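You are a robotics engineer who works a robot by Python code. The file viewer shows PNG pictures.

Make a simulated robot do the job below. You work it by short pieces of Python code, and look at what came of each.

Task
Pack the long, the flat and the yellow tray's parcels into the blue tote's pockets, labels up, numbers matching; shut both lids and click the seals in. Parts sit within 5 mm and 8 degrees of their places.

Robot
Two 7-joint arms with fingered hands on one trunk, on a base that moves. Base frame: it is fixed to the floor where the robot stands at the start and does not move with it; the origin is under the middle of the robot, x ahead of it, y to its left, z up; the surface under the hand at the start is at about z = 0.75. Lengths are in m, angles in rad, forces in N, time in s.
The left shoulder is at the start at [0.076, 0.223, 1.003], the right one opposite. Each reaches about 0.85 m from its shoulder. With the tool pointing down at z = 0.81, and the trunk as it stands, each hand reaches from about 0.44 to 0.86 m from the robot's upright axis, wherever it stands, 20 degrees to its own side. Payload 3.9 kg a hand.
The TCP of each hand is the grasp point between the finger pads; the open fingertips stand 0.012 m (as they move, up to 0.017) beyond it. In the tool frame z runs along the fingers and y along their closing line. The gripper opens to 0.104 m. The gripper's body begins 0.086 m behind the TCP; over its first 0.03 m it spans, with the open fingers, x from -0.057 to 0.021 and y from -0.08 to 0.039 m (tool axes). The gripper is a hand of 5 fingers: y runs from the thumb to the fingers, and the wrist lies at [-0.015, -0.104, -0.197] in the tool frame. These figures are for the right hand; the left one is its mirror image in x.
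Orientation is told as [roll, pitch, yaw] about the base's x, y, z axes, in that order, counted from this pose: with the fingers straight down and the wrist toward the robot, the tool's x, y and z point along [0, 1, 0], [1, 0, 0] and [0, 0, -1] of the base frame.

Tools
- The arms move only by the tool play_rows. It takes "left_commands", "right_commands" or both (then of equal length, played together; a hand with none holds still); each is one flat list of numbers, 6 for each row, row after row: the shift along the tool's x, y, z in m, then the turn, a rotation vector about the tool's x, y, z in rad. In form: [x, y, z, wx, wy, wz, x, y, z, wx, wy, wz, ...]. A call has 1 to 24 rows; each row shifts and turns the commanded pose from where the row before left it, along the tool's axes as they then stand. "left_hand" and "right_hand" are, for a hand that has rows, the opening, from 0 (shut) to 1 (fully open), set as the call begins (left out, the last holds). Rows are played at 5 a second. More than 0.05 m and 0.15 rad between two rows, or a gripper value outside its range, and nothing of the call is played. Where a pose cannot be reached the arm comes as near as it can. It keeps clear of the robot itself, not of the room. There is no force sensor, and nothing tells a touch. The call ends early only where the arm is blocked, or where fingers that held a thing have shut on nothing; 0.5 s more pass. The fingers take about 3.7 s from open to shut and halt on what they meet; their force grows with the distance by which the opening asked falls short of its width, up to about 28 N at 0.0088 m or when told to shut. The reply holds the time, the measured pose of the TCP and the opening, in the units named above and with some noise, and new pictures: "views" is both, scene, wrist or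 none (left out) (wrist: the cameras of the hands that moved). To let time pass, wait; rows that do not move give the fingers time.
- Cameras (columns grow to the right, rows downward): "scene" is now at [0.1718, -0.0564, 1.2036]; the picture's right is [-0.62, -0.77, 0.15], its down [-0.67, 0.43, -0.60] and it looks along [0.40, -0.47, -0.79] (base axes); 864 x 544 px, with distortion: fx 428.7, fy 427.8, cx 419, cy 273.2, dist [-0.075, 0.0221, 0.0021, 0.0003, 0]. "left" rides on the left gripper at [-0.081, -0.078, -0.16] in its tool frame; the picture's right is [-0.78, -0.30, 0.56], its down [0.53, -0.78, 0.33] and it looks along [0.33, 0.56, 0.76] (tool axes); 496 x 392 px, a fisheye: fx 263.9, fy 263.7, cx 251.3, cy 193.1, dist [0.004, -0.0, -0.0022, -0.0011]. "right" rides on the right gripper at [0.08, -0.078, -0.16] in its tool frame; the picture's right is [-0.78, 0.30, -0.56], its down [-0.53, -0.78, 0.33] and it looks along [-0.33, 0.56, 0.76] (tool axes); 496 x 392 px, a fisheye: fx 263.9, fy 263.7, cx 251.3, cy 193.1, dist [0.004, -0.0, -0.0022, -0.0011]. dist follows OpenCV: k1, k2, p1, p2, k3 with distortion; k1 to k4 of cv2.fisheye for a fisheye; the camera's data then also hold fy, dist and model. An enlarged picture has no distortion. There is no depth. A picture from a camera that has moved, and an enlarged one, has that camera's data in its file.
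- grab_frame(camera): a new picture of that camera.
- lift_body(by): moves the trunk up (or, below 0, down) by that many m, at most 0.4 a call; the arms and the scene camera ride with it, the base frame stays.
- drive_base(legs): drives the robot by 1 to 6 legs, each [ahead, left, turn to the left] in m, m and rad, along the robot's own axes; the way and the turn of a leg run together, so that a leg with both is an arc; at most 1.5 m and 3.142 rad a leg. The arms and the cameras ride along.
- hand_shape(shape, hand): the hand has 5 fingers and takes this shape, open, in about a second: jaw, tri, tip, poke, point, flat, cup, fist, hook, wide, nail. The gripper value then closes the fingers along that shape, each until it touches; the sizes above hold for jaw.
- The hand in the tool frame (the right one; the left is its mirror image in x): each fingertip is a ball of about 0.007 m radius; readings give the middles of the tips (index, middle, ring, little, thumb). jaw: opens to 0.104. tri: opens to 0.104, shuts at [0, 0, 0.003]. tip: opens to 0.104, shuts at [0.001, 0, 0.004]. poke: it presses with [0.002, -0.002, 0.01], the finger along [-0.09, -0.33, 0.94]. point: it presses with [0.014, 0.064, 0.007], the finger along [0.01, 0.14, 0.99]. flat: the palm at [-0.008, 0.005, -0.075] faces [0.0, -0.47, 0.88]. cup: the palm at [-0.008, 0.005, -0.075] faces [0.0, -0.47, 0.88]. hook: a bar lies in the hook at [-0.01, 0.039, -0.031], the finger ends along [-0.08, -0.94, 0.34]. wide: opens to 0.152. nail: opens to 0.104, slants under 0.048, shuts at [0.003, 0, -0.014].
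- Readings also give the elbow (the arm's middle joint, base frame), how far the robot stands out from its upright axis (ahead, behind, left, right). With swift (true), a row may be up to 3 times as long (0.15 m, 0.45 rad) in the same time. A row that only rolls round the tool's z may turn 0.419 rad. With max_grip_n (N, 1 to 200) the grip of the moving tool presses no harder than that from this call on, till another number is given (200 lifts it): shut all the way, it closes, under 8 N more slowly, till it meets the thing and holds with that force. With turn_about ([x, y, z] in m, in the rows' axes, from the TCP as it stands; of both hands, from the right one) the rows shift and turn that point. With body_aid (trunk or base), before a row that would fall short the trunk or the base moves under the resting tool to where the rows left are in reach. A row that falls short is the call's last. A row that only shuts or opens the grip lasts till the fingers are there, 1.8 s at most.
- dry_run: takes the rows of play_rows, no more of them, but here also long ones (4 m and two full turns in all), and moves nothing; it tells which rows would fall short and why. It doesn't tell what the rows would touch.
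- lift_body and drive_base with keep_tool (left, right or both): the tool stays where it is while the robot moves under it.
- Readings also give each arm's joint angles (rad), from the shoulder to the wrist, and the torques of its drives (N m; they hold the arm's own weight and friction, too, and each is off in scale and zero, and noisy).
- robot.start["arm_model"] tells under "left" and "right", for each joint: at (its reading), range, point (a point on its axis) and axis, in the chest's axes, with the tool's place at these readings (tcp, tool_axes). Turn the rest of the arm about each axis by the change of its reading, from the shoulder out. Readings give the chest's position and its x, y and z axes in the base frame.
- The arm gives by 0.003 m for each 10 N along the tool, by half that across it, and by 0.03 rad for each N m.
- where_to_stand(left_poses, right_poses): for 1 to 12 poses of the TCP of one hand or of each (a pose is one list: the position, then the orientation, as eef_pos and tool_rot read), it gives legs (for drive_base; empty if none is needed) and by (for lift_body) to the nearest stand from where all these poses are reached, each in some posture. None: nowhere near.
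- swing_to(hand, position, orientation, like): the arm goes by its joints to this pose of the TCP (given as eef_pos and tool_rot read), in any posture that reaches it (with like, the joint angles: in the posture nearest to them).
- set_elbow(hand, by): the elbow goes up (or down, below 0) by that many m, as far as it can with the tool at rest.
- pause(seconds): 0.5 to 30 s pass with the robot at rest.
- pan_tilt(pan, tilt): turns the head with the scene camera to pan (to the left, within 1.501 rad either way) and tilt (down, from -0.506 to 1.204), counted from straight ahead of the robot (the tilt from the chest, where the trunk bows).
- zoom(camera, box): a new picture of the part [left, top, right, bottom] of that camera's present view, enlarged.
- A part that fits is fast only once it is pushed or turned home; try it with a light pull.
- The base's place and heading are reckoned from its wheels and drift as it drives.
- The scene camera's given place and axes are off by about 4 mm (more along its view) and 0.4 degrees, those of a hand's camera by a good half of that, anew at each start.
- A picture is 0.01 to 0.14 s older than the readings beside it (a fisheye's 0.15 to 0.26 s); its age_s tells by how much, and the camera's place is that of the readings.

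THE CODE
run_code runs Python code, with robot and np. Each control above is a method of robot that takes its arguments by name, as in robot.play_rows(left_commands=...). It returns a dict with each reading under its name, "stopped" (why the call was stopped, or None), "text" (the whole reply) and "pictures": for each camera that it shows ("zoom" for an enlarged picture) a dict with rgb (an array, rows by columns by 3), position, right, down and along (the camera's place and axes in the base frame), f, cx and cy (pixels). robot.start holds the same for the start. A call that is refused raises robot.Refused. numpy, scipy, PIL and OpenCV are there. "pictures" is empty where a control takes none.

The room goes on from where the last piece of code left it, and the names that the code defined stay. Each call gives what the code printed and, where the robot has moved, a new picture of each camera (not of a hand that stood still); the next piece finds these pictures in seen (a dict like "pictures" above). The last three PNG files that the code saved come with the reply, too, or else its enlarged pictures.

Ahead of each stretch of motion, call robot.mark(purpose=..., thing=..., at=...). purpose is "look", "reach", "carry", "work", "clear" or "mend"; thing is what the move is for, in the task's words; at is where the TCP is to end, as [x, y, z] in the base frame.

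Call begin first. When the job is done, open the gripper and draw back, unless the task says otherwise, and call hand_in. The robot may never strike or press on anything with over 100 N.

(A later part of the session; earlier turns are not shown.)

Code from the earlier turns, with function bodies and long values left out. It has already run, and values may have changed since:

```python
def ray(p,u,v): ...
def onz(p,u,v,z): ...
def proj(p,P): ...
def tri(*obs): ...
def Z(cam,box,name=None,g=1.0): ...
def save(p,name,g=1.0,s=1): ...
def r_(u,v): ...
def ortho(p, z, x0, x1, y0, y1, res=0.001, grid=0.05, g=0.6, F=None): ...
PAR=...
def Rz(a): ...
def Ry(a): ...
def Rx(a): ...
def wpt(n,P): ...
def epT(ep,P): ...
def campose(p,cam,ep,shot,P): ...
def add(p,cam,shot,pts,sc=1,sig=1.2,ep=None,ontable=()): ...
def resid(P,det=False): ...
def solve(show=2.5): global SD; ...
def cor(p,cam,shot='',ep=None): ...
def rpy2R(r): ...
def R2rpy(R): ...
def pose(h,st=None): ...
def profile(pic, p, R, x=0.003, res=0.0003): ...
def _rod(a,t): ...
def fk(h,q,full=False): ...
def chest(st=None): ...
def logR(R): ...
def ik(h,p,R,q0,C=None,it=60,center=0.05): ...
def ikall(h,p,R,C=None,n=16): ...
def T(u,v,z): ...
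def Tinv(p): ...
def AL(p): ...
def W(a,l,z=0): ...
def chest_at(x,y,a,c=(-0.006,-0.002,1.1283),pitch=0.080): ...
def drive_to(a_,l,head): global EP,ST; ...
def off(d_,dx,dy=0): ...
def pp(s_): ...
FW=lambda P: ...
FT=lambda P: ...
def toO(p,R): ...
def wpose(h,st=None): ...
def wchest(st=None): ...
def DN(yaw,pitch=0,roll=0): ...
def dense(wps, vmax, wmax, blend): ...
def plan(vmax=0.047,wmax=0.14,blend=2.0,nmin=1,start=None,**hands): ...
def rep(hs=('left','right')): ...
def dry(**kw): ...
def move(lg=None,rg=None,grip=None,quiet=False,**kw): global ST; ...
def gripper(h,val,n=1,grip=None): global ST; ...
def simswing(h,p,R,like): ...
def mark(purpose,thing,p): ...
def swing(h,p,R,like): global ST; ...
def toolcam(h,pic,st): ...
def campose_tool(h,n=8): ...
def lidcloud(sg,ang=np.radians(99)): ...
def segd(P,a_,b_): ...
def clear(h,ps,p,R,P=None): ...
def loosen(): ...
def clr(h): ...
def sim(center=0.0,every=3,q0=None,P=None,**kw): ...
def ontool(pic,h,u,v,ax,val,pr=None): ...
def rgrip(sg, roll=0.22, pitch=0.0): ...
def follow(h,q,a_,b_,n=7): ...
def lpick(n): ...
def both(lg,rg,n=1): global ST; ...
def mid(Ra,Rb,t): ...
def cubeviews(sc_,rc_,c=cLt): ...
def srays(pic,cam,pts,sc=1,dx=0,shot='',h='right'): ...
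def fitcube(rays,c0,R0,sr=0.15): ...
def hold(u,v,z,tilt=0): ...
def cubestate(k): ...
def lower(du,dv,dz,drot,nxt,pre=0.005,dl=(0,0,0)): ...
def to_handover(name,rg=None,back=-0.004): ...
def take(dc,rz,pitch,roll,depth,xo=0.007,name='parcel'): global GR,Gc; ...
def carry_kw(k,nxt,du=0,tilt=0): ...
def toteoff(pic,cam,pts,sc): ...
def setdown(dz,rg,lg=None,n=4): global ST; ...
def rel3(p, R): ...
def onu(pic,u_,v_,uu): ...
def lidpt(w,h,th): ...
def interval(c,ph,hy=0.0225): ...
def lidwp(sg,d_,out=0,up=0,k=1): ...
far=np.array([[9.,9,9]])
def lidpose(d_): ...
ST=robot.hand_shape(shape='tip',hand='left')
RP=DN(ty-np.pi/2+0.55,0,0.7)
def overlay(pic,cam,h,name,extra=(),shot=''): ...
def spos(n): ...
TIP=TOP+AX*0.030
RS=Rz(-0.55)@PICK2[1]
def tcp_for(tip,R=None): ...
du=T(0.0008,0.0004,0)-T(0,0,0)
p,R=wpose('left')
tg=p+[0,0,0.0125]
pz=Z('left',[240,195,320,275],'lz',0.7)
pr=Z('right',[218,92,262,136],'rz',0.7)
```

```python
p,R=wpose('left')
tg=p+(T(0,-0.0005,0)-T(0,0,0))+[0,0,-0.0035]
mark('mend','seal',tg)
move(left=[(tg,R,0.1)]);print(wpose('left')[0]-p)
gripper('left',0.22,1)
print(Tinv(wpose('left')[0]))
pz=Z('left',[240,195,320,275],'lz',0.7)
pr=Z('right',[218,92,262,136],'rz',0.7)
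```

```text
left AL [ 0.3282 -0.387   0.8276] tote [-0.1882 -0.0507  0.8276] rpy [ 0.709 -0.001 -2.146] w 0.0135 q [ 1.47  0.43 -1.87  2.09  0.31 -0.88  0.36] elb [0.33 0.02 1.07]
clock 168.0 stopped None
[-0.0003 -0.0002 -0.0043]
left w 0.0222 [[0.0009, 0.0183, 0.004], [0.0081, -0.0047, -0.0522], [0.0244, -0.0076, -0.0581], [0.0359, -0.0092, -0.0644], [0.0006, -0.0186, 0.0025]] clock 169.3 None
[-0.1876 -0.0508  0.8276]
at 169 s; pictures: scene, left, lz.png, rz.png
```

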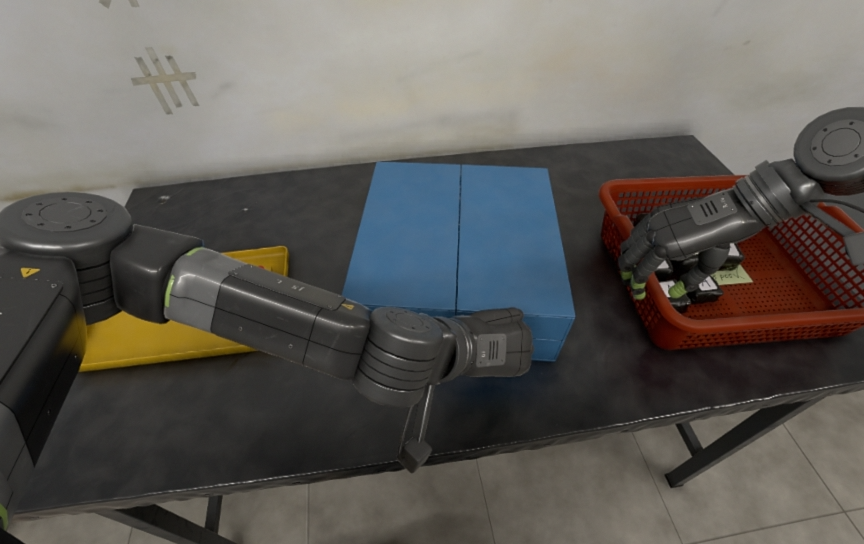

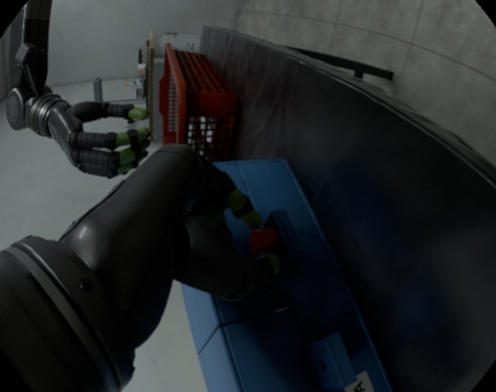

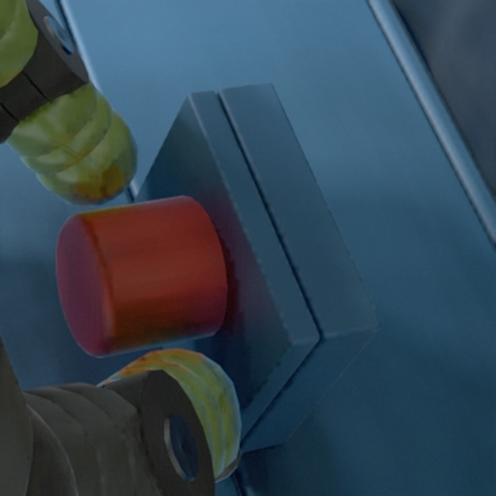

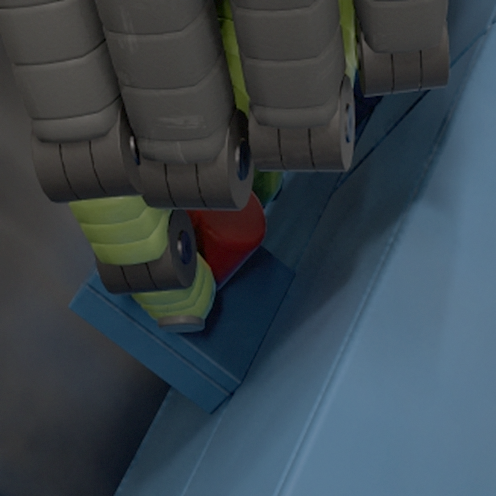

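```python
p,R=wpose('left')
move(left=[(p+[0,0,0.0018],R,0.1)]);print(wpose('left')[0]-p)
gripper('left',0.0,1,grip=24)
print(Tinv(wpose('left')[0]),ST['left_joint torques'])
pz=Z('left',[240,195,320,275],'lz',0.7)
pr=Z('right',[218,92,262,136],'rz',0.7)
```

```text
left AL [ 0.3285 -0.3858  0.8302] tote [-0.1881 -0.0495  0.8302] rpy [ 0.707 -0.002 -2.145] w 0.0223 q [ 1.47  0.43 -1.87  2.09  0.32 -0.88  0.36] elb [0.33 0.02 1.07]
clock 170.3 stopped None
[0.0002 0.0014 0.0026]
left w 0.0116 [[-0.0017, 0.0131, 0.0048], [0.0083, -0.0041, -0.0523], [0.0253, -0.0077, -0.0606], [0.0362, -0.0083, -0.0666], [0.0008, -0.0139, 0.0029]] clock 171.6 None
[-0.1879 -0.0492  0.83  ] [14.43, -1.3, 7.57, 1.83, -0.66, 0.32, 0.08]
at 172 s; pictures: scene, left, lz.png, rz.png
```

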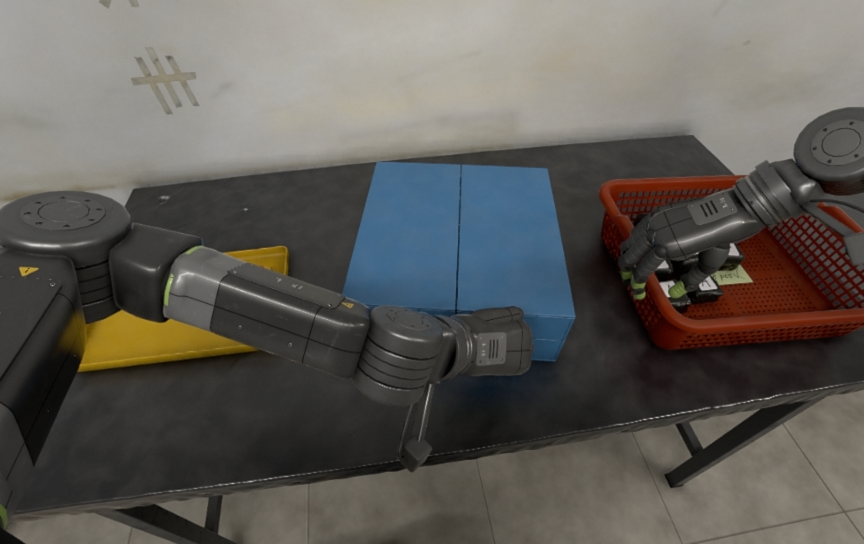

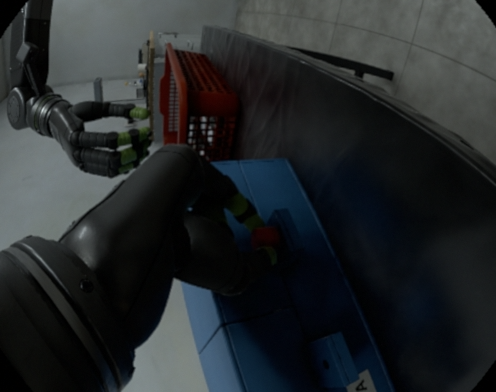

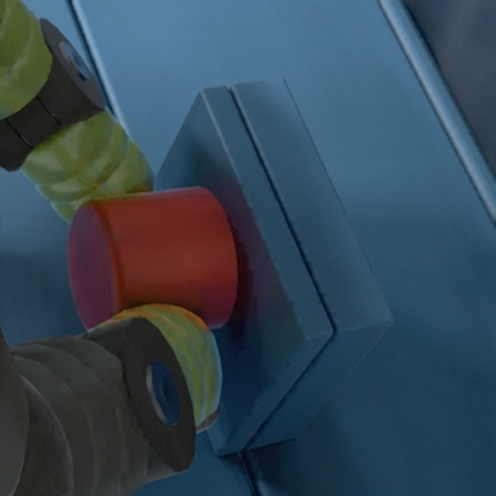

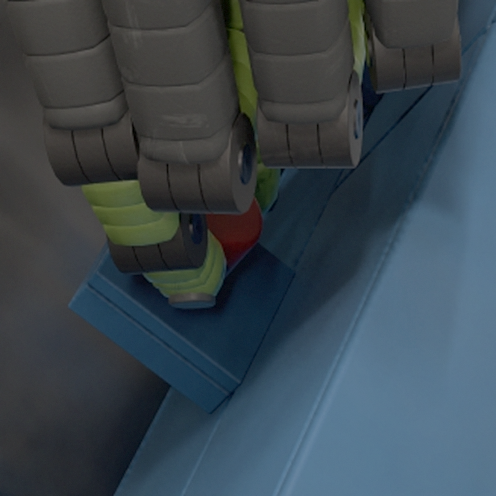

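```python
p,R=wpose('left');PN=(p.copy(),R.copy())
mark('work','seal',p-[0,0,0.002])
move(left=[(p+(T(-0.0007,-0.0005,0)-T(0,0,0))+[0,0,-0.010],R,0.06)]);print(wpose('left')[0]-p)
print(ST['left_joint torques'],ST['left_fingertips'])
pz=Z('left',[240,195,320,275],'lz',0.7)
pr=Z('right',[218,92,262,136],'rz',0.7)
```

```text
left AL [ 0.3289 -0.388   0.826 ] tote [-0.1872 -0.0515  0.826 ] rpy [ 0.716 -0.01  -2.148] w 0.0127 q [ 1.45  0.43 -1.87  2.09  0.29 -0.88  0.36] elb [0.33 0.02 1.06]
clock 173.0 stopped None
[-0.0006 -0.0023 -0.004 ]
[8.16, -0.77, 1.87, 1.69, 1.23, 0.21, 0.38] [[-0.0013, 0.0122, 0.0039], [0.0081, -0.0023, -0.0585], [0.0245, -0.0055, -0.0659], [0.0371, -0.0064, -0.0705], [0.0031, -0.0129, 0.0024]]
at 173 s; pictures: scene, left, lz.png, rz.png
```

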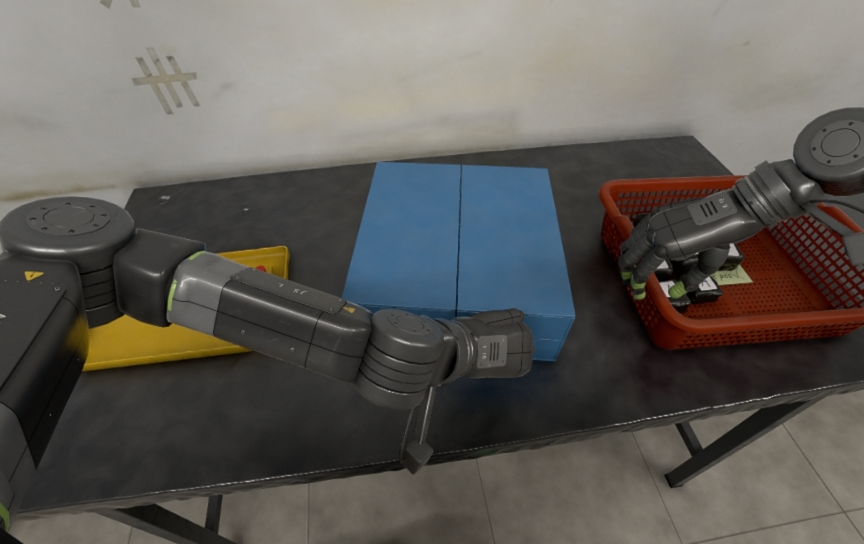

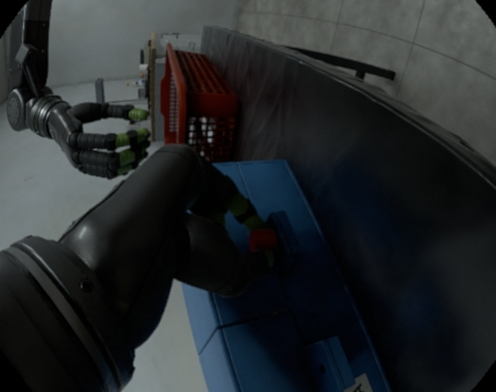

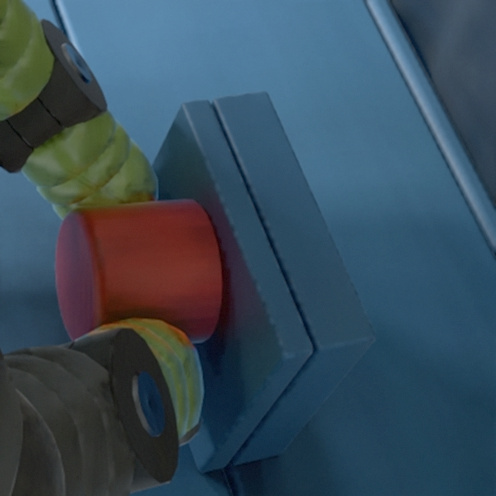

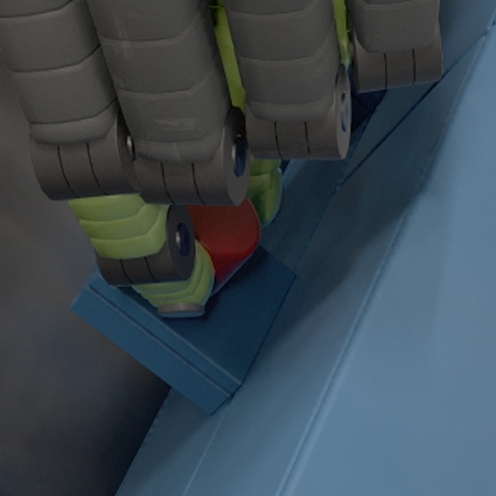

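```python
p,R=wpose('left')
tg=p+(T(0,0.0005,0)-T(0,0,0))+[0,0,0.0125]
move(left=[(tg,R,0.1)],grip=10,lg=0.0);print(wpose('left')[0]-p);print('tq',ST['left_joint torques'],ST['left_fingertips'])
pz=Z('left',[240,195,320,275],'lz',0.7)
pr=Z('right',[218,92,262,136],'rz',0.7)
```

```text
left AL [ 0.3307 -0.388   0.8294] tote [-0.1855 -0.0511  0.8294] rpy [ 0.707 -0.002 -2.145] w 0.0136 q [ 1.47  0.43 -1.86  2.09  0.32 -0.88  0.35] elb [0.33 0.02 1.06]
clock 174.5 stopped None
[ 0.0017 -0.0006  0.0034]
tq [15.23, -1.66, 8.74, 3.95, -0.79, 0.72, 0.18] [[-0.001, 0.0132, 0.0041], [0.0081, -0.0023, -0.0585], [0.0245, -0.0055, -0.0659], [0.0371, -0.0064, -0.0705], [-0.001, -0.0141, 0.0032]]
at 174 s; pictures: scene, lz.png, rz.png
```

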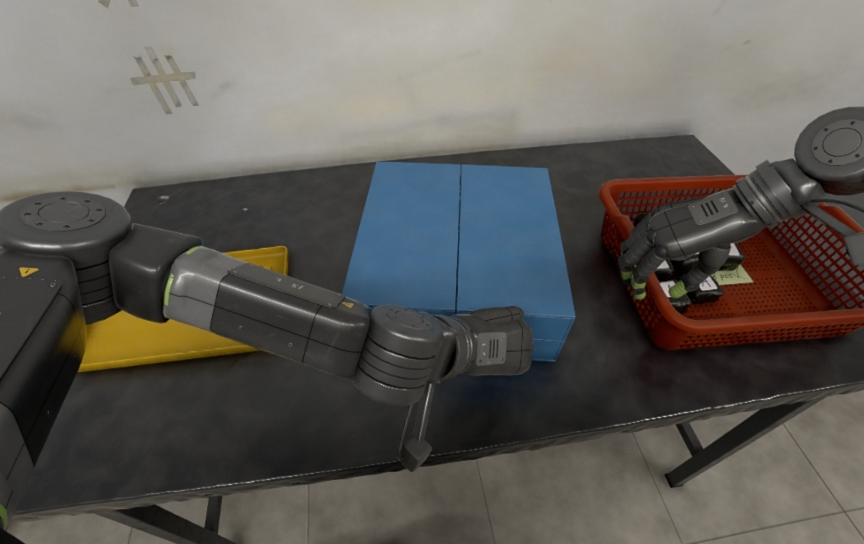

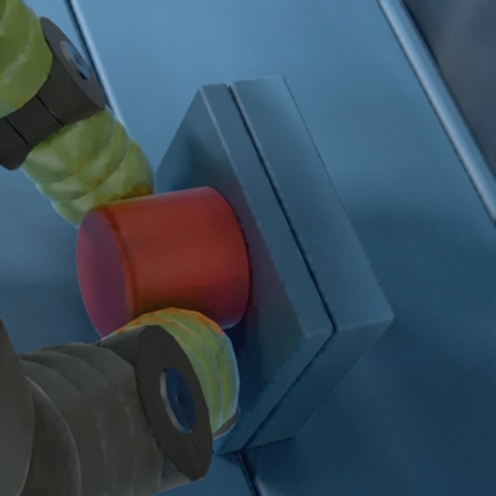

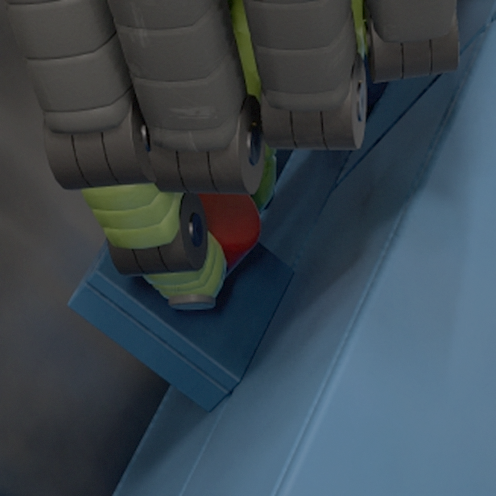

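```python
p,R=wpose('left')
move(left=[(p+[0,0,0.0025],R,0.1)]);print(wpose('left')[0]-p);print('tq',ST['left_joint torques'],ST['left_fingertips'])
pz=Z('left',[240,195,320,275],'lz',0.7)
pr=Z('right',[218,92,262,136],'rz',0.7)
```

```text
left AL [ 0.3293 -0.388   0.8303] tote [-0.1868 -0.0514  0.8303] rpy [ 0.704  0.002 -2.142] w 0.0133 q [ 1.47  0.43 -1.86  2.1   0.33 -0.89  0.35] elb [0.33 0.02 1.06]
clock 175.4 stopped None
[-0.0013  0.0005  0.0009]
tq [16.9, -3.0, 10.47, 4.74, -1.05, 0.91, 0.05] [[-0.001, 0.0132, 0.0041], [0.0081, -0.0023, -0.0585], [0.0245, -0.0055, -0.0659], [0.0371, -0.0064, -0.0705], [-0.0023, -0.0136, 0.0034]]
at 175 s; pictures: scene, lz.png, rz.png
```

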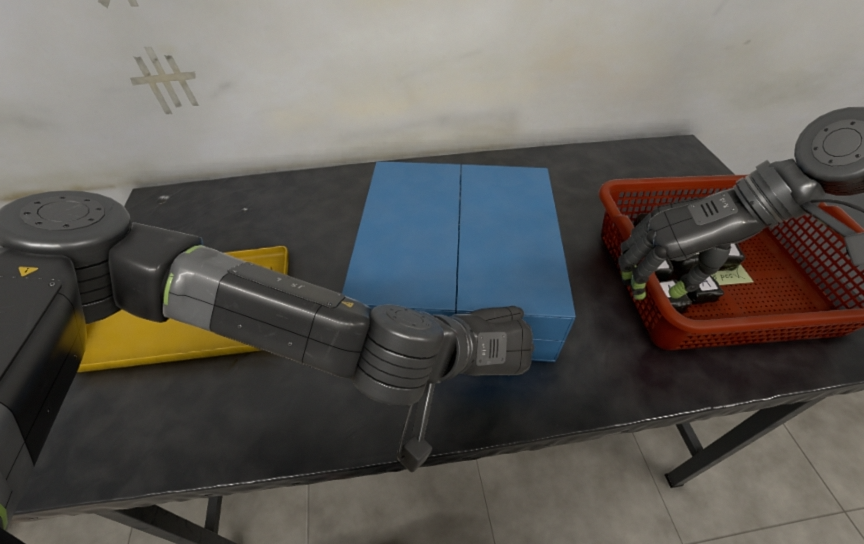

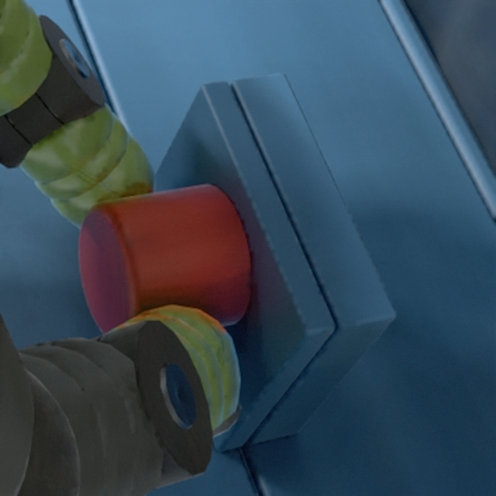

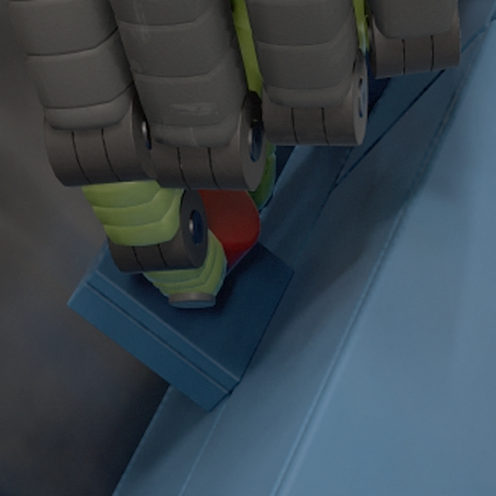

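```python
p,R=wpose('left')
S1=spos('seal1')+[0.001,0,0.0027];print(S1,Tinv(S1))
mark('clear','seal',T(-0.198,-0.04,0.866))
move(left=[(p+[0,0,-0.004],R,0.1)],lg=0.33,grip=15,quiet=True)
print(ST['left_gripper_width'],Tinv(wpose('left')[0]))
if ST['left_gripper_width']<0.021: gripper('left',0.33,1)
p,R=wpose('left')
path=[(T(-0.196,-0.049,0.866),RS,0.6),(T(-0.2,0.03,0.872),RS),(T(-0.192,0.215,0.868),mid(RP,RS,0.6)),(S1+[-0.012,0,0.05],RP),(S1+[-0.003,0,0.025],RP,0.5)]
sim(P=far,every=3,left=path)
mark('reach','seal',S1)
move(left=path,blend=1.5)
pz=Z('left',[215,160,355,300],'lz',0.7)
pr=Z('right',[200,60,280,140],'rz',0.7)
ps=Z('scene',[385,305,525,385],'sz')
```

```text
[ 0.5074 -0.2286  0.7878] [-0.0465  0.3321  0.7878]
0.0316 [-0.1898 -0.0498  0.8291]
left 0 [-0.19  -0.05   0.829] [ 1.46  0.43 -1.86  2.09  0.32 -0.88  0.35] 0.0 mg 0.42 [0.34 0.02 1.06] clr 14.799
left 3 [-0.197 -0.018  0.867] [ 1.56  0.54 -1.85  2.22  0.41 -0.89  0.33] 0.0 mg 0.29 [0.33 0.06 1.09] clr 14.756
left 6 [-0.196  0.12   0.87 ] [ 1.62  1.01 -1.95  2.38  0.4  -0.71  0.22] 0.0 mg 0.13 [0.27 0.19 1.11] clr 14.666
left 9 [-0.158  0.243  0.86 ] [ 1.7   1.29 -2.04  2.26  0.51 -0.52  0.06] 0.0 mg 0.25 [0.2  0.25 1.12] clr 14.639
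left 12 [-0.06   0.322  0.831] [ 1.65  1.17 -2.01  1.88  0.54 -0.43  0.15] 0.0 mg 0.56 [0.23 0.23 1.12] clr 14.648
left 14 [-0.049  0.33   0.813] [ 1.59  1.14 -1.99  1.8   0.5  -0.39  0.19] 0.0 mg 0.58 [0.23 0.22 1.11] clr 14.656
left AL [ 0.5503 -0.0498  0.812 ] tote [-0.05    0.3287  0.812 ] rpy [ 0.694 -0.001 -1.594] w 0.0363 q [ 1.58  1.14 -1.97  1.8   0.52 -0.39  0.17] elb [0.23 0.22 1.11]
clock 180.1 stopped None
at 180 s; pictures: scene, left, lz.png, rz.png, sz.png
```

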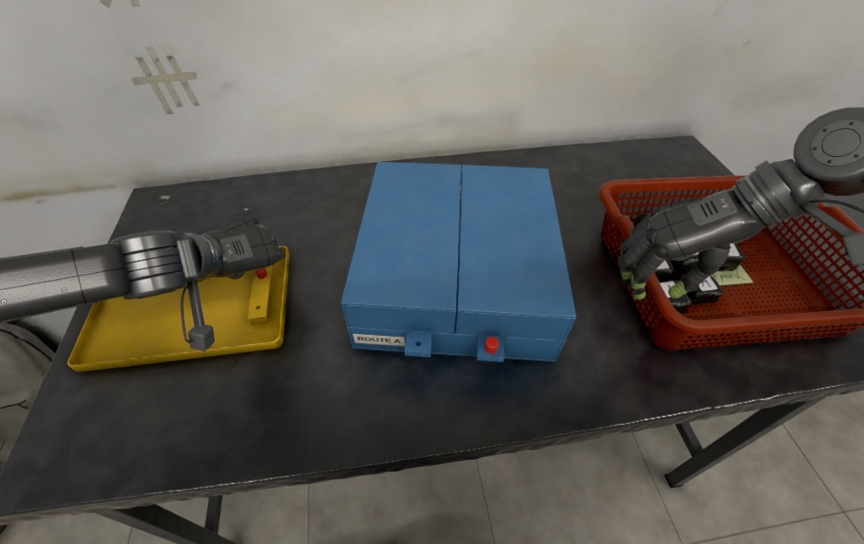

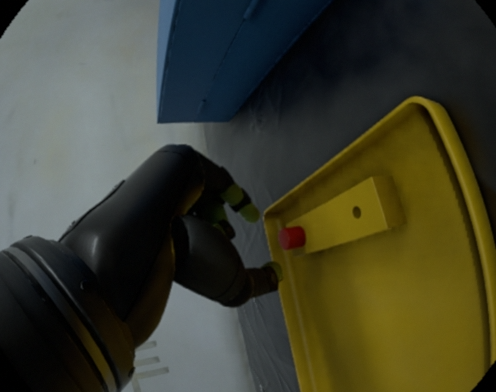

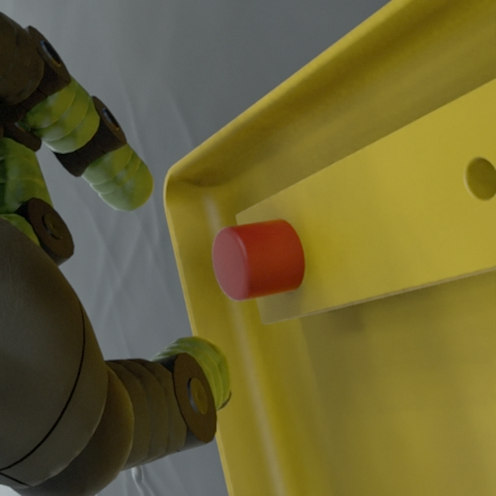

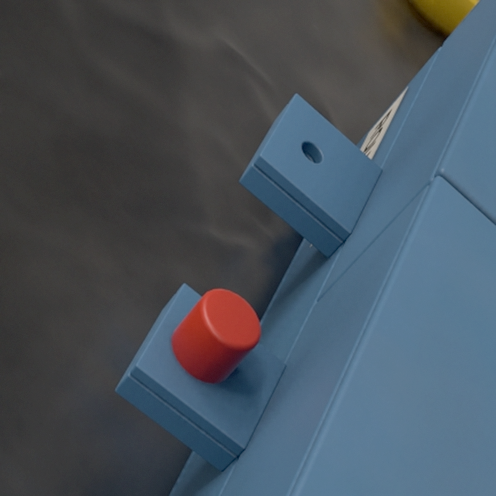

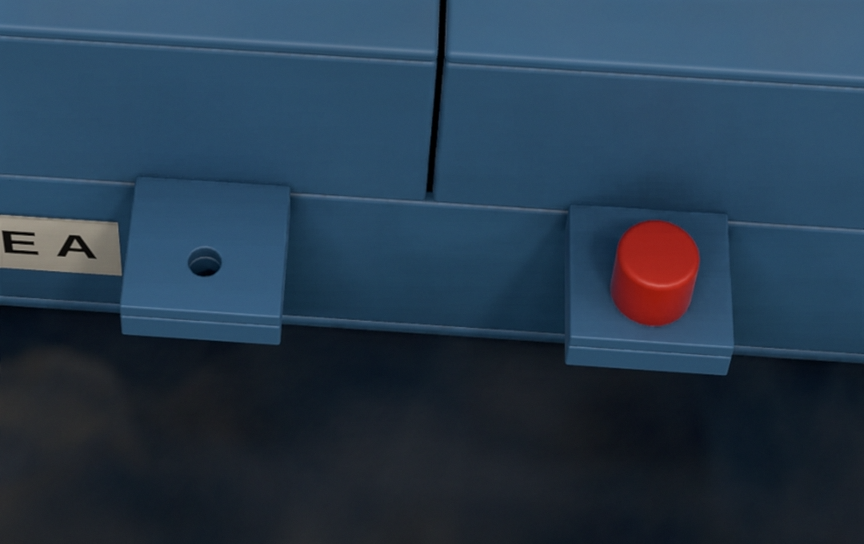

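```python
cs=cor(ps,'scene');cr=cor(pr,'right')
X,e=tri((cs,658,254),(cr,231,319));print('seal top',Tinv(X),e)
HL,e=tri((cs,204.8,261),(cr,312,151.8));print('holeL',Tinv(HL),e)
cl=cor(pz,'left')
print('seal1 by left',onz(cl,230.5,263.5,0.7894),wpt('seal1',PAR),'hole2',onz(cl,481,178.5,0.7734))
ps=Z('scene',[200,235,340,325],'sz')
```

```text
seal top [-0.1857 -0.0506  0.831 ] [0.0, 0.0]
holeL [-0.1854  0.0488  0.8159] [0.0, 0.0]
seal1 by left [ 0.5083 -0.2308  0.7894] [ 0.5084 -0.23    0.7891] hole2 [ 0.4439 -0.2075  0.7734]
at 180 s; pictures: sz.png
```

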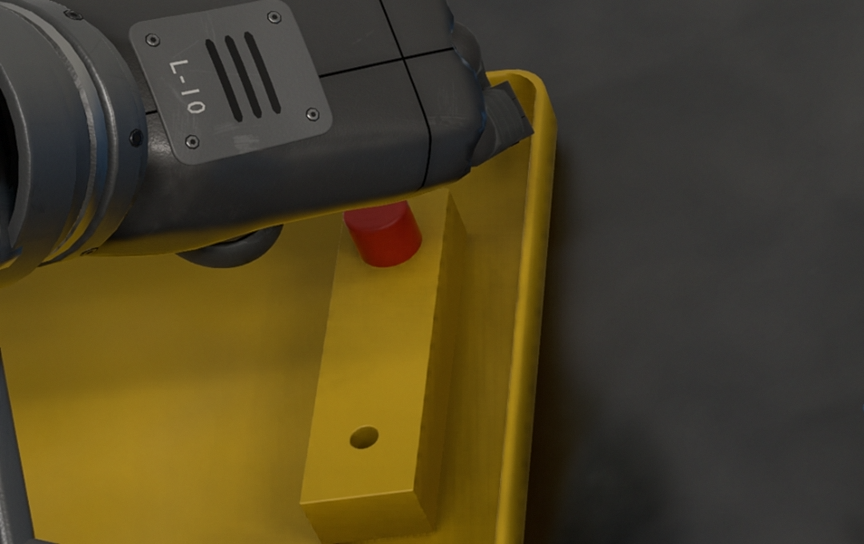

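```python
S1=np.array([0.5067,-0.2294,0.7872])
mark('reach','seal',S1)
move(left=[(S1,RP,0.25)],lg=0.27,grip=15);print(wpose('left')[0]-S1)
pz=Z('left',[240,195,320,275],'lz',0.7)
```

```text
left AL [ 0.5566 -0.047   0.7884] tote [-0.0446  0.3329  0.7884] rpy [ 0.703  0.002 -1.595] w 0.027 q [ 1.5   1.11 -1.96  1.74  0.39 -0.36  0.26] elb [0.23 0.21 1.09]
clock 181.5 stopped None
[0.0028 0.0004 0.0012]
at 182 s; pictures: scene, left, lz.png
```

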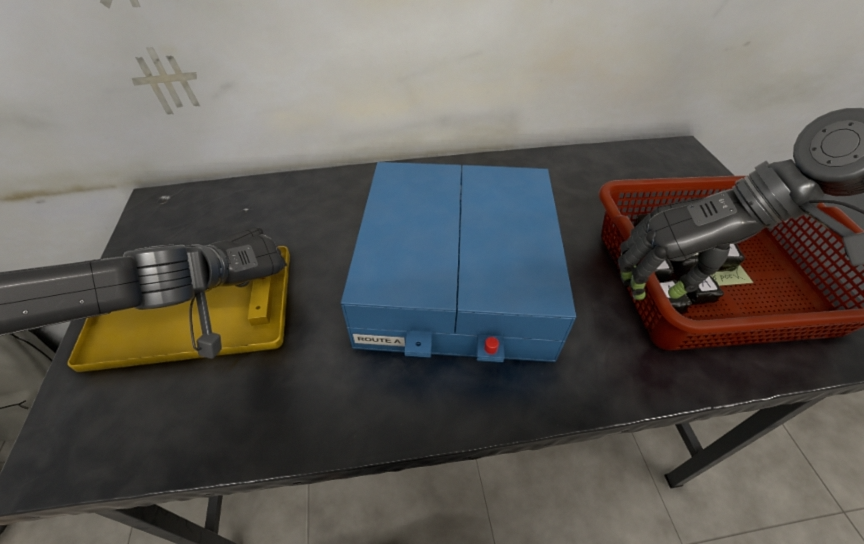

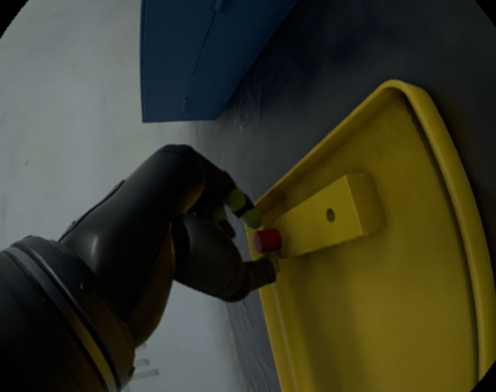

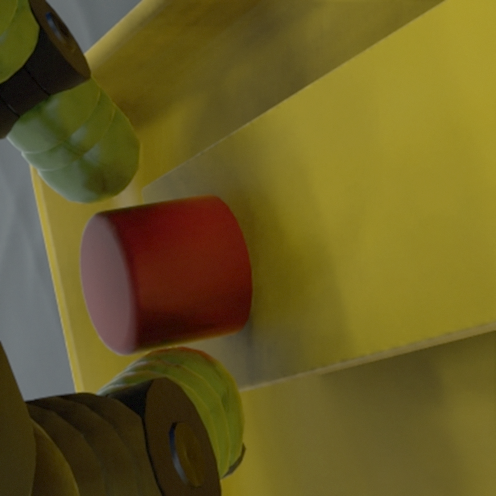

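```python
move(left=[(S1+[0.0003,0,0.0002],RP)],quiet=True);print(wpose('left')[0]-S1)
gripper('left',0.0,1,grip=15)
print(wpose('left')[0]-S1)
pz=Z('left',[240,195,320,275],'lz',0.7)
```

```text
[-0.0004 -0.0029  0.0014]
left w 0.0105 [[-0.0029, 0.0097, 0.0044], [0.0088, -0.0038, -0.0525], [0.0251, -0.0077, -0.0619], [0.0357, -0.0072, -0.0663], [0.0015, -0.0154, 0.003]] clock 183.9 None
[ 0.0009 -0.0021  0.0024]
at 184 s; pictures: scene, left, lz.png
```

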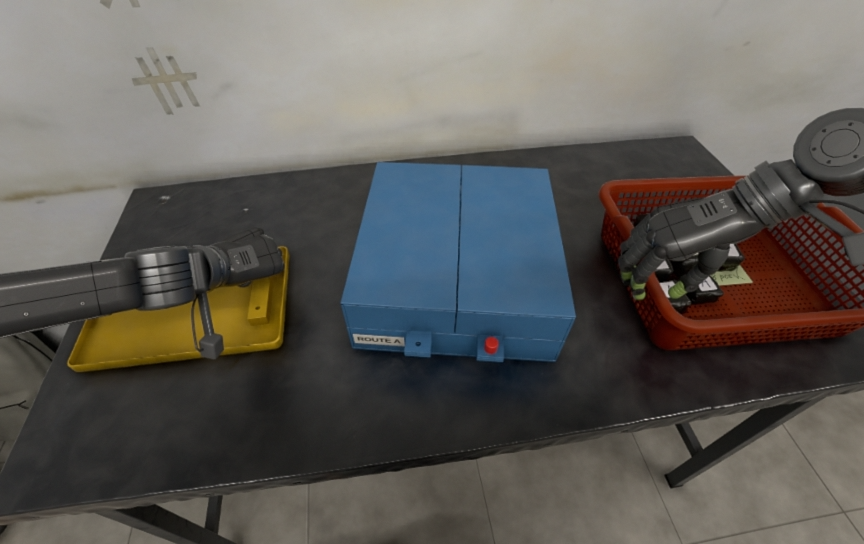

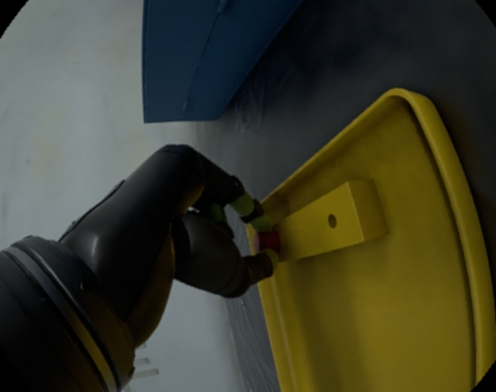

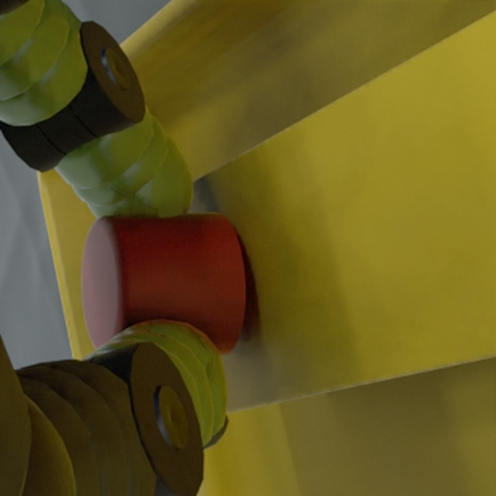

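```python
p,R=wpose('left')
mark('carry','seal',HL+[0,0,0.015])
move(left=[(p+[0,0.0025,0.006],R,0.12)],quiet=True);print(wpose('left')[0]-S1,ST['left_fingertips'],ST['left_gripper_width'])
pz=Z('left',[240,195,320,275],'lz',0.7)
```

```text
[-0.0004  0.0014  0.006 ] [[-0.0029, 0.0097, 0.0044], [0.0093, -0.0025, -0.0572], [0.0248, -0.0038, -0.0664], [0.0366, -0.0046, -0.0721], [-0.0012, -0.0161, 0.0032]] 0.0104
at 185 s; pictures: scene, left, lz.png
```

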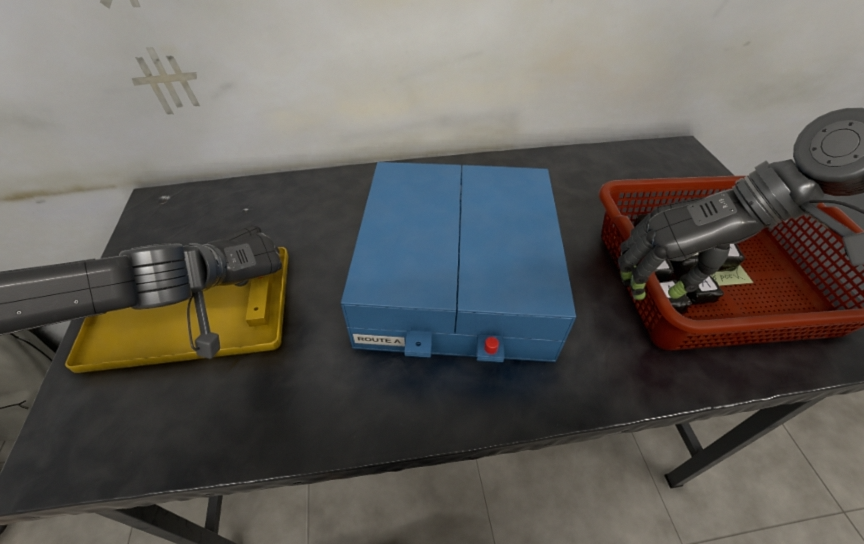

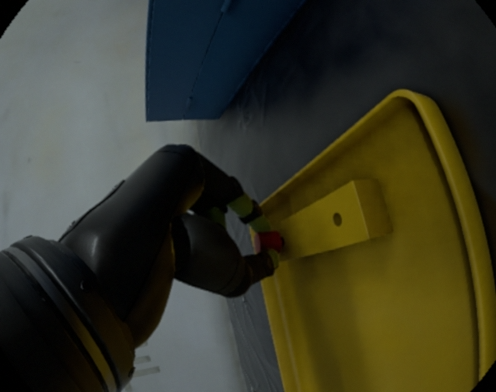

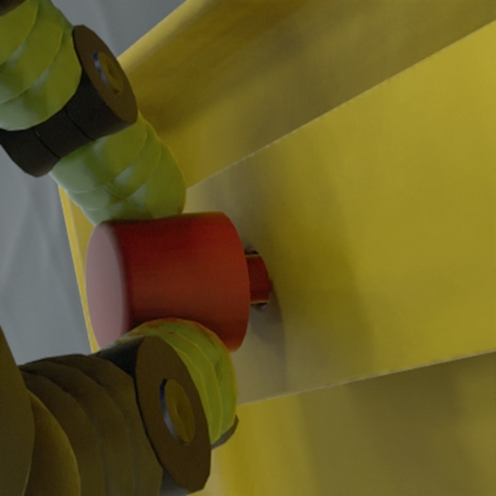

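```python
p0,R0=wpose('left')
move(left=[(p0+[0,0,0.014],R0,0.25),(p0+[-0.005,0,0.05],R0,0.6)],blend=1.0)
print(ST['left_fingertips'])
pz=Z('left',[240,195,320,275],'lz',0.7)
```

```text
left AL [ 0.5493 -0.0485  0.8437] tote [-0.0513  0.3298  0.8437] rpy [ 0.699 -0.003 -1.586] w 0.0105 q [ 1.7   1.17 -2.03  1.86  0.61 -0.43  0.12] elb [0.22 0.23 1.12]
clock 186.3 stopped None
[[-0.0029, 0.0097, 0.0044], [0.0093, -0.0025, -0.0572], [0.0248, -0.0038, -0.0664], [0.0366, -0.0046, -0.0721], [-0.0028, -0.0168, 0.0032]]
at 186 s; pictures: scene, left, lz.png
```

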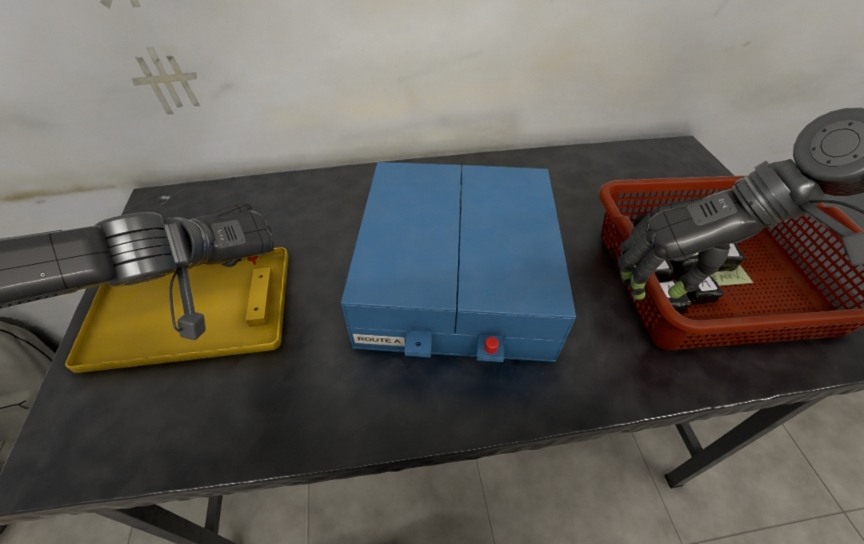

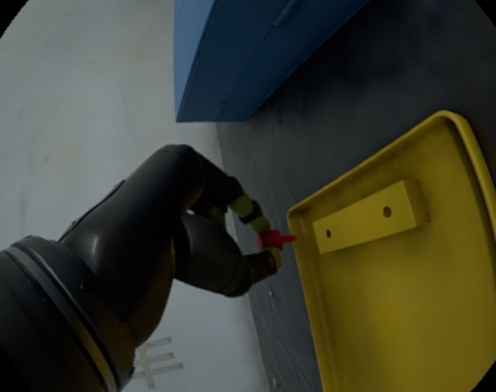

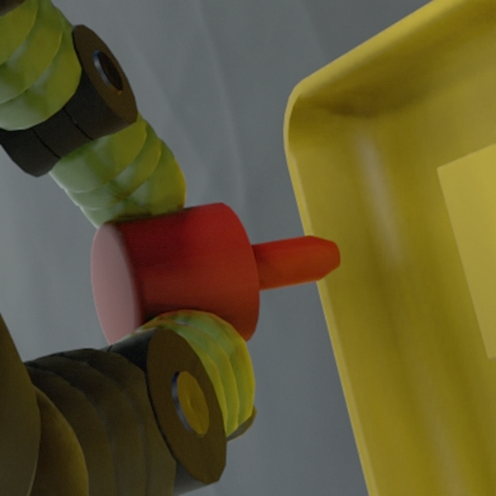

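```python
ps=Z('scene',[215,235,295,285],'sz',0.8)
cl=cor(pz,'left');print('top',ontool(cl,'left',117,290,1,-0.0025),'tip',ontool(cl,'left',338,255,1,-0.0025))
```

```text
top [-0.0013 -0.0025 -0.0018] tip [-0.0207 -0.0025  0.0232]
at 186 s; pictures: sz.png
```

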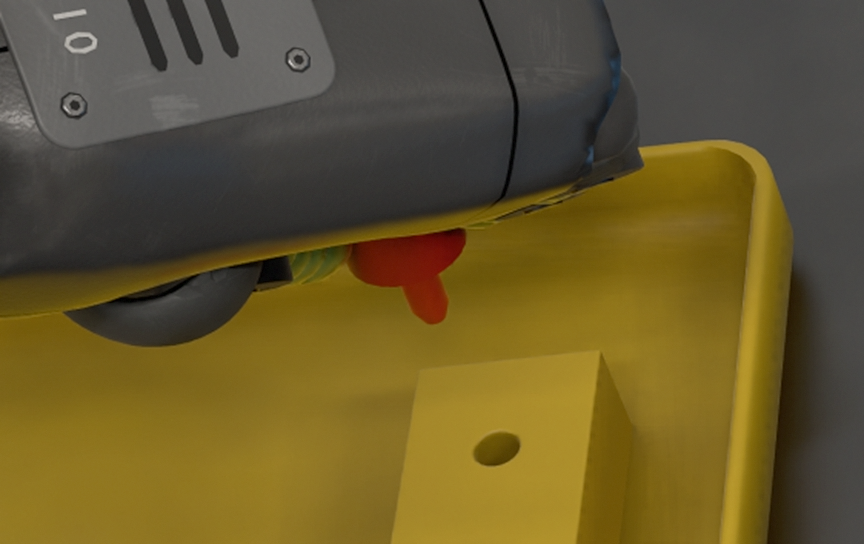

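```python
p,R=wpose('left');cs=cor(ps,'scene')
X,e=tri((cl,338,255),(cs,434,316));TIP1=R.T@(X-p);print(TIP1,e,TIP)
Xb,e=tri((cl,229,272.5),(cs,411,246));print('base',R.T@(Xb-p),e,'axis',(X-Xb)/np.linalg.norm(X-Xb))
TIP1=0.5*(TIP1+np.array([-0.0207,-0.0025,0.0232]))
pa=HL+[0,0,0.010]-RS@TIP1;print(Tinv(pa))
path=[(T(-0.188,0.215,0.868),mid(RP,RS,0.6)),(T(-0.194,0.11,0.868),RS),(pa,RS,0.5)]
sim(P=far,every=2,left=path)
mark('carry','seal',HL-[0,0,0.014]-RS@TIP1)
move(left=path)
pz=Z('left',[250,185,340,275],'lz',0.7)
pr=Z('right',[232,56,276,100],'rz',0.7)
```

```text
[-0.0203 -0.0017  0.0251] [0.0001, 0.0001] [-0.0157  0.0008  0.0202]
base [-0.0098 -0.0007  0.0141] [0.0005, 0.0005] axis [-0.0625  0.0643 -0.996 ]
[-0.1855  0.0467  0.8575]
left 0 [-0.051  0.33   0.844] [ 1.7   1.17 -2.03  1.85  0.62 -0.43  0.11] 0.0 mg 0.54 [0.23 0.23 1.12] clr 14.644
left 2 [-0.085  0.301  0.85 ] [ 1.71  1.22 -2.03  2.    0.58 -0.46  0.1 ] 0.0 mg 0.52 [0.22 0.24 1.12] clr 14.64
left 4 [-0.156  0.242  0.862] [ 1.72  1.28 -2.05  2.26  0.52 -0.52  0.06] 0.0 mg 0.26 [0.2  0.25 1.12] clr 14.637
left 6 [-0.191  0.164  0.868] [ 1.69  1.15 -2.02  2.36  0.47 -0.58  0.1 ] 0.0 mg 0.15 [0.23 0.23 1.12] clr 14.646
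left 8 [-0.191  0.091  0.865] [ 1.64  0.92 -1.97  2.32  0.44 -0.64  0.17] 0.0 mg 0.2 [0.28 0.17 1.12] clr 14.675
left 10 [-0.186  0.052  0.858] [ 1.59  0.78 -1.92  2.26  0.4  -0.72  0.24] 0.0 mg 0.25 [0.31 0.13 1.1 ] clr 14.704
left 11 [-0.186  0.047  0.858] [ 1.58  0.76 -1.91  2.26  0.4  -0.73  0.24] 0.0 mg 0.26 [0.31 0.12 1.1 ] clr 14.708
left AL [ 0.3517 -0.2937  0.8554] tote [-0.1869  0.0455  0.8554] rpy [ 0.71   0.    -2.149] w 0.0105 q [ 1.57  0.76 -1.91  2.27  0.39 -0.73  0.24] elb [0.31 0.12 1.1 ]
clock 189.6 stopped None
at 190 s; pictures: scene, left, lz.png, rz.png
```

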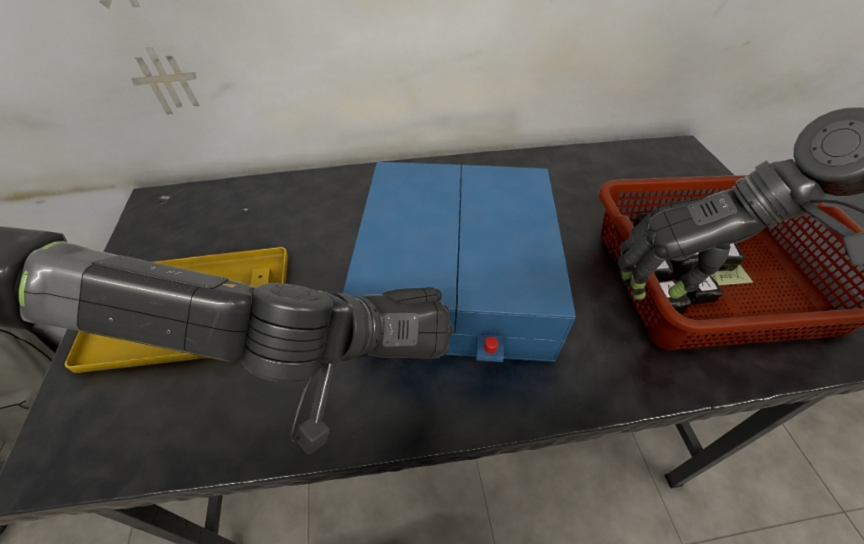

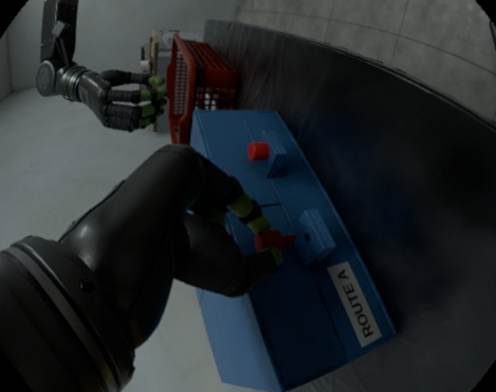

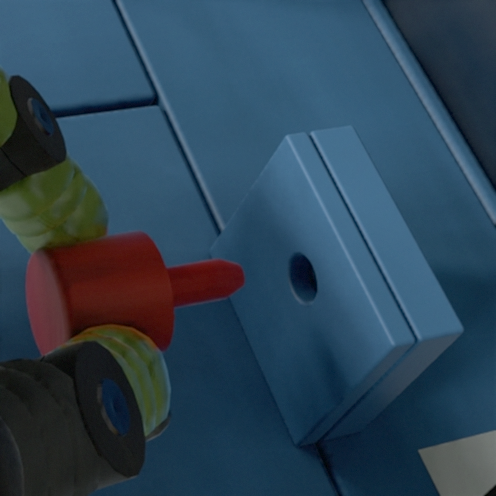

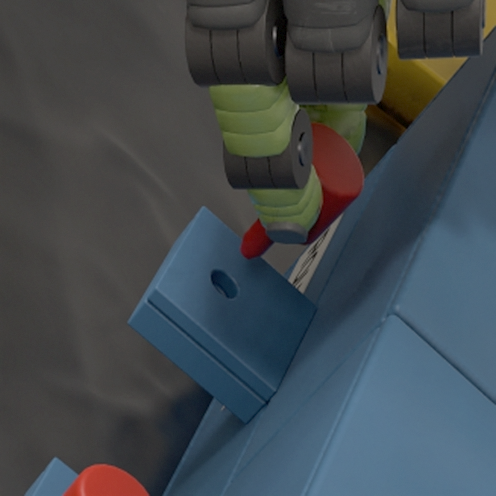

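```python
cl=cor(pz,'left');cr=cor(pr,'right')
h_,e=tri((cl,303,279),(cr,224,284.5));print('hole',Tinv(h_),e)
t_,e=tri((cl,241.5,274.5),(cr,246.5,252.5));print('tip',Tinv(t_),e)
for dz in [0.014,0.030]: print(dz,proj(cl,t_+[0,0,dz]).round(1),proj(cr,t_+[0,0,dz]).round(1))
p,R=wpose('left');d=h_-t_
tg=p+[d[0],d[1],d[2]+0.002]
move(left=[(tg,RS,0.15)]);print(wpose('left')[0]-tg)
pz=Z('left',[250,195,330,275],'lz',0.7)
pr=Z('right',[232,56,276,100],'rz',0.7)
```

```text
hole [-0.1855  0.0499  0.8137] [0.001, 0.001]
tip [-0.1865  0.0481  0.8244] [0.0014, 0.0014]
0.014 [[152.1 296.9]] [[276.8 209.8]]
0.03 [[ 51.5 315.6]] [[320.6 156.1]]
left AL [ 0.3531 -0.2909  0.848 ] tote [-0.1862  0.0486  0.848 ] rpy [ 0.71   0.003 -2.147] w 0.0095 q [ 1.55  0.77 -1.92  2.25  0.37 -0.72  0.24] elb [0.3  0.13 1.09]
clock 190.9 stopped None
[0.0004 0.0012 0.0013]
at 191 s; pictures: scene, left, lz.png, rz.png
```

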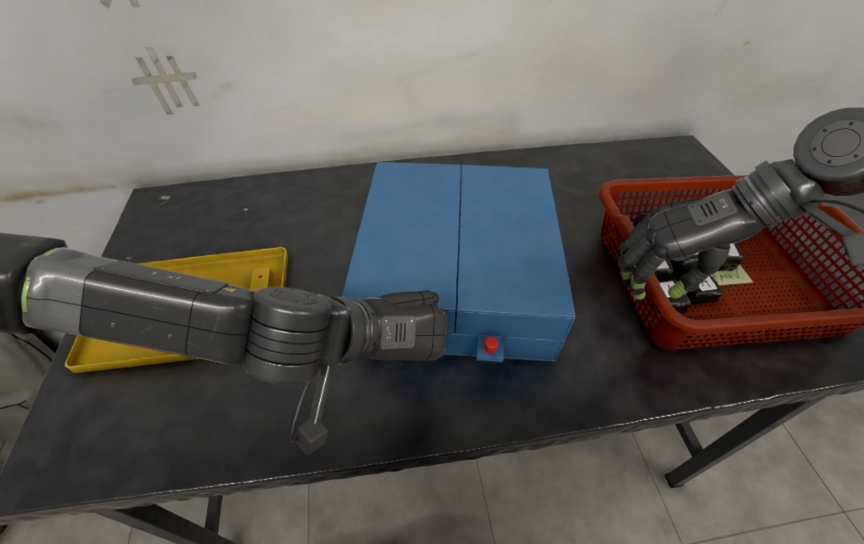

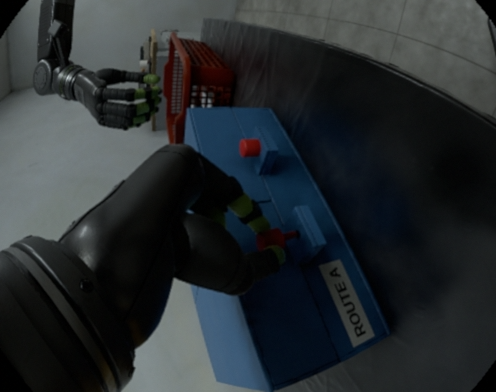

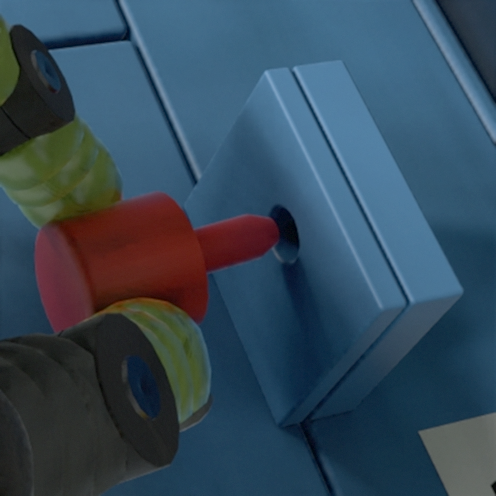

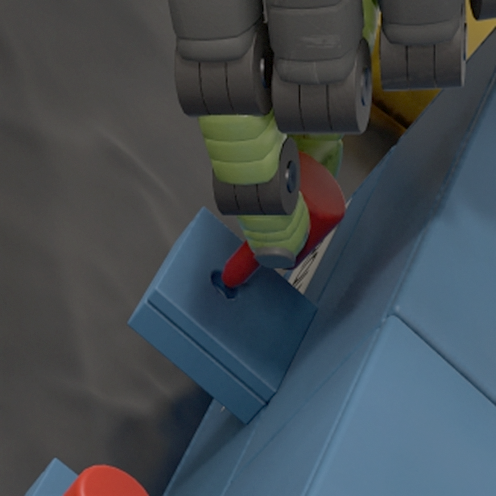

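```python
p,R=wpose('left')
tg=p+(T(-0.0008,-0.0008,0)-T(0,0,0))+[0,0,-0.0135]
mark('work','seal',tg-[0,0,0.004])
move(left=[(p+[0,0,-0.005],RS,0.13),(tg,RS,0.13)],blend=1.0);print(wpose('left')[0]-tg,ST['left_joint torques'],ST['left_fingertips'])
pz=Z('left',[240,195,320,275],'lz',0.7)
pr=Z('right',[232,56,276,100],'rz',0.7)
```

```text
left AL [ 0.3537 -0.2917  0.834 ] tote [-0.1854  0.0479  0.834 ] rpy [ 0.709  0.002 -2.149] w 0.01 q [ 1.5   0.76 -1.91  2.23  0.32 -0.71  0.24] elb [0.3  0.12 1.08]
clock 192.2 stopped None
[ 0.0014 -0.0008 -0.0005] [13.2, 0.45, 7.01, 1.54, -0.75, 0.27, 0.07] [[-0.0029, 0.0109, 0.0036], [0.0093, -0.0025, -0.0572], [0.0248, -0.0038, -0.0664], [0.0366, -0.0046, -0.0721], [-0.0045, -0.0165, 0.0037]]
at 192 s; pictures: scene, left, lz.png, rz.png
```

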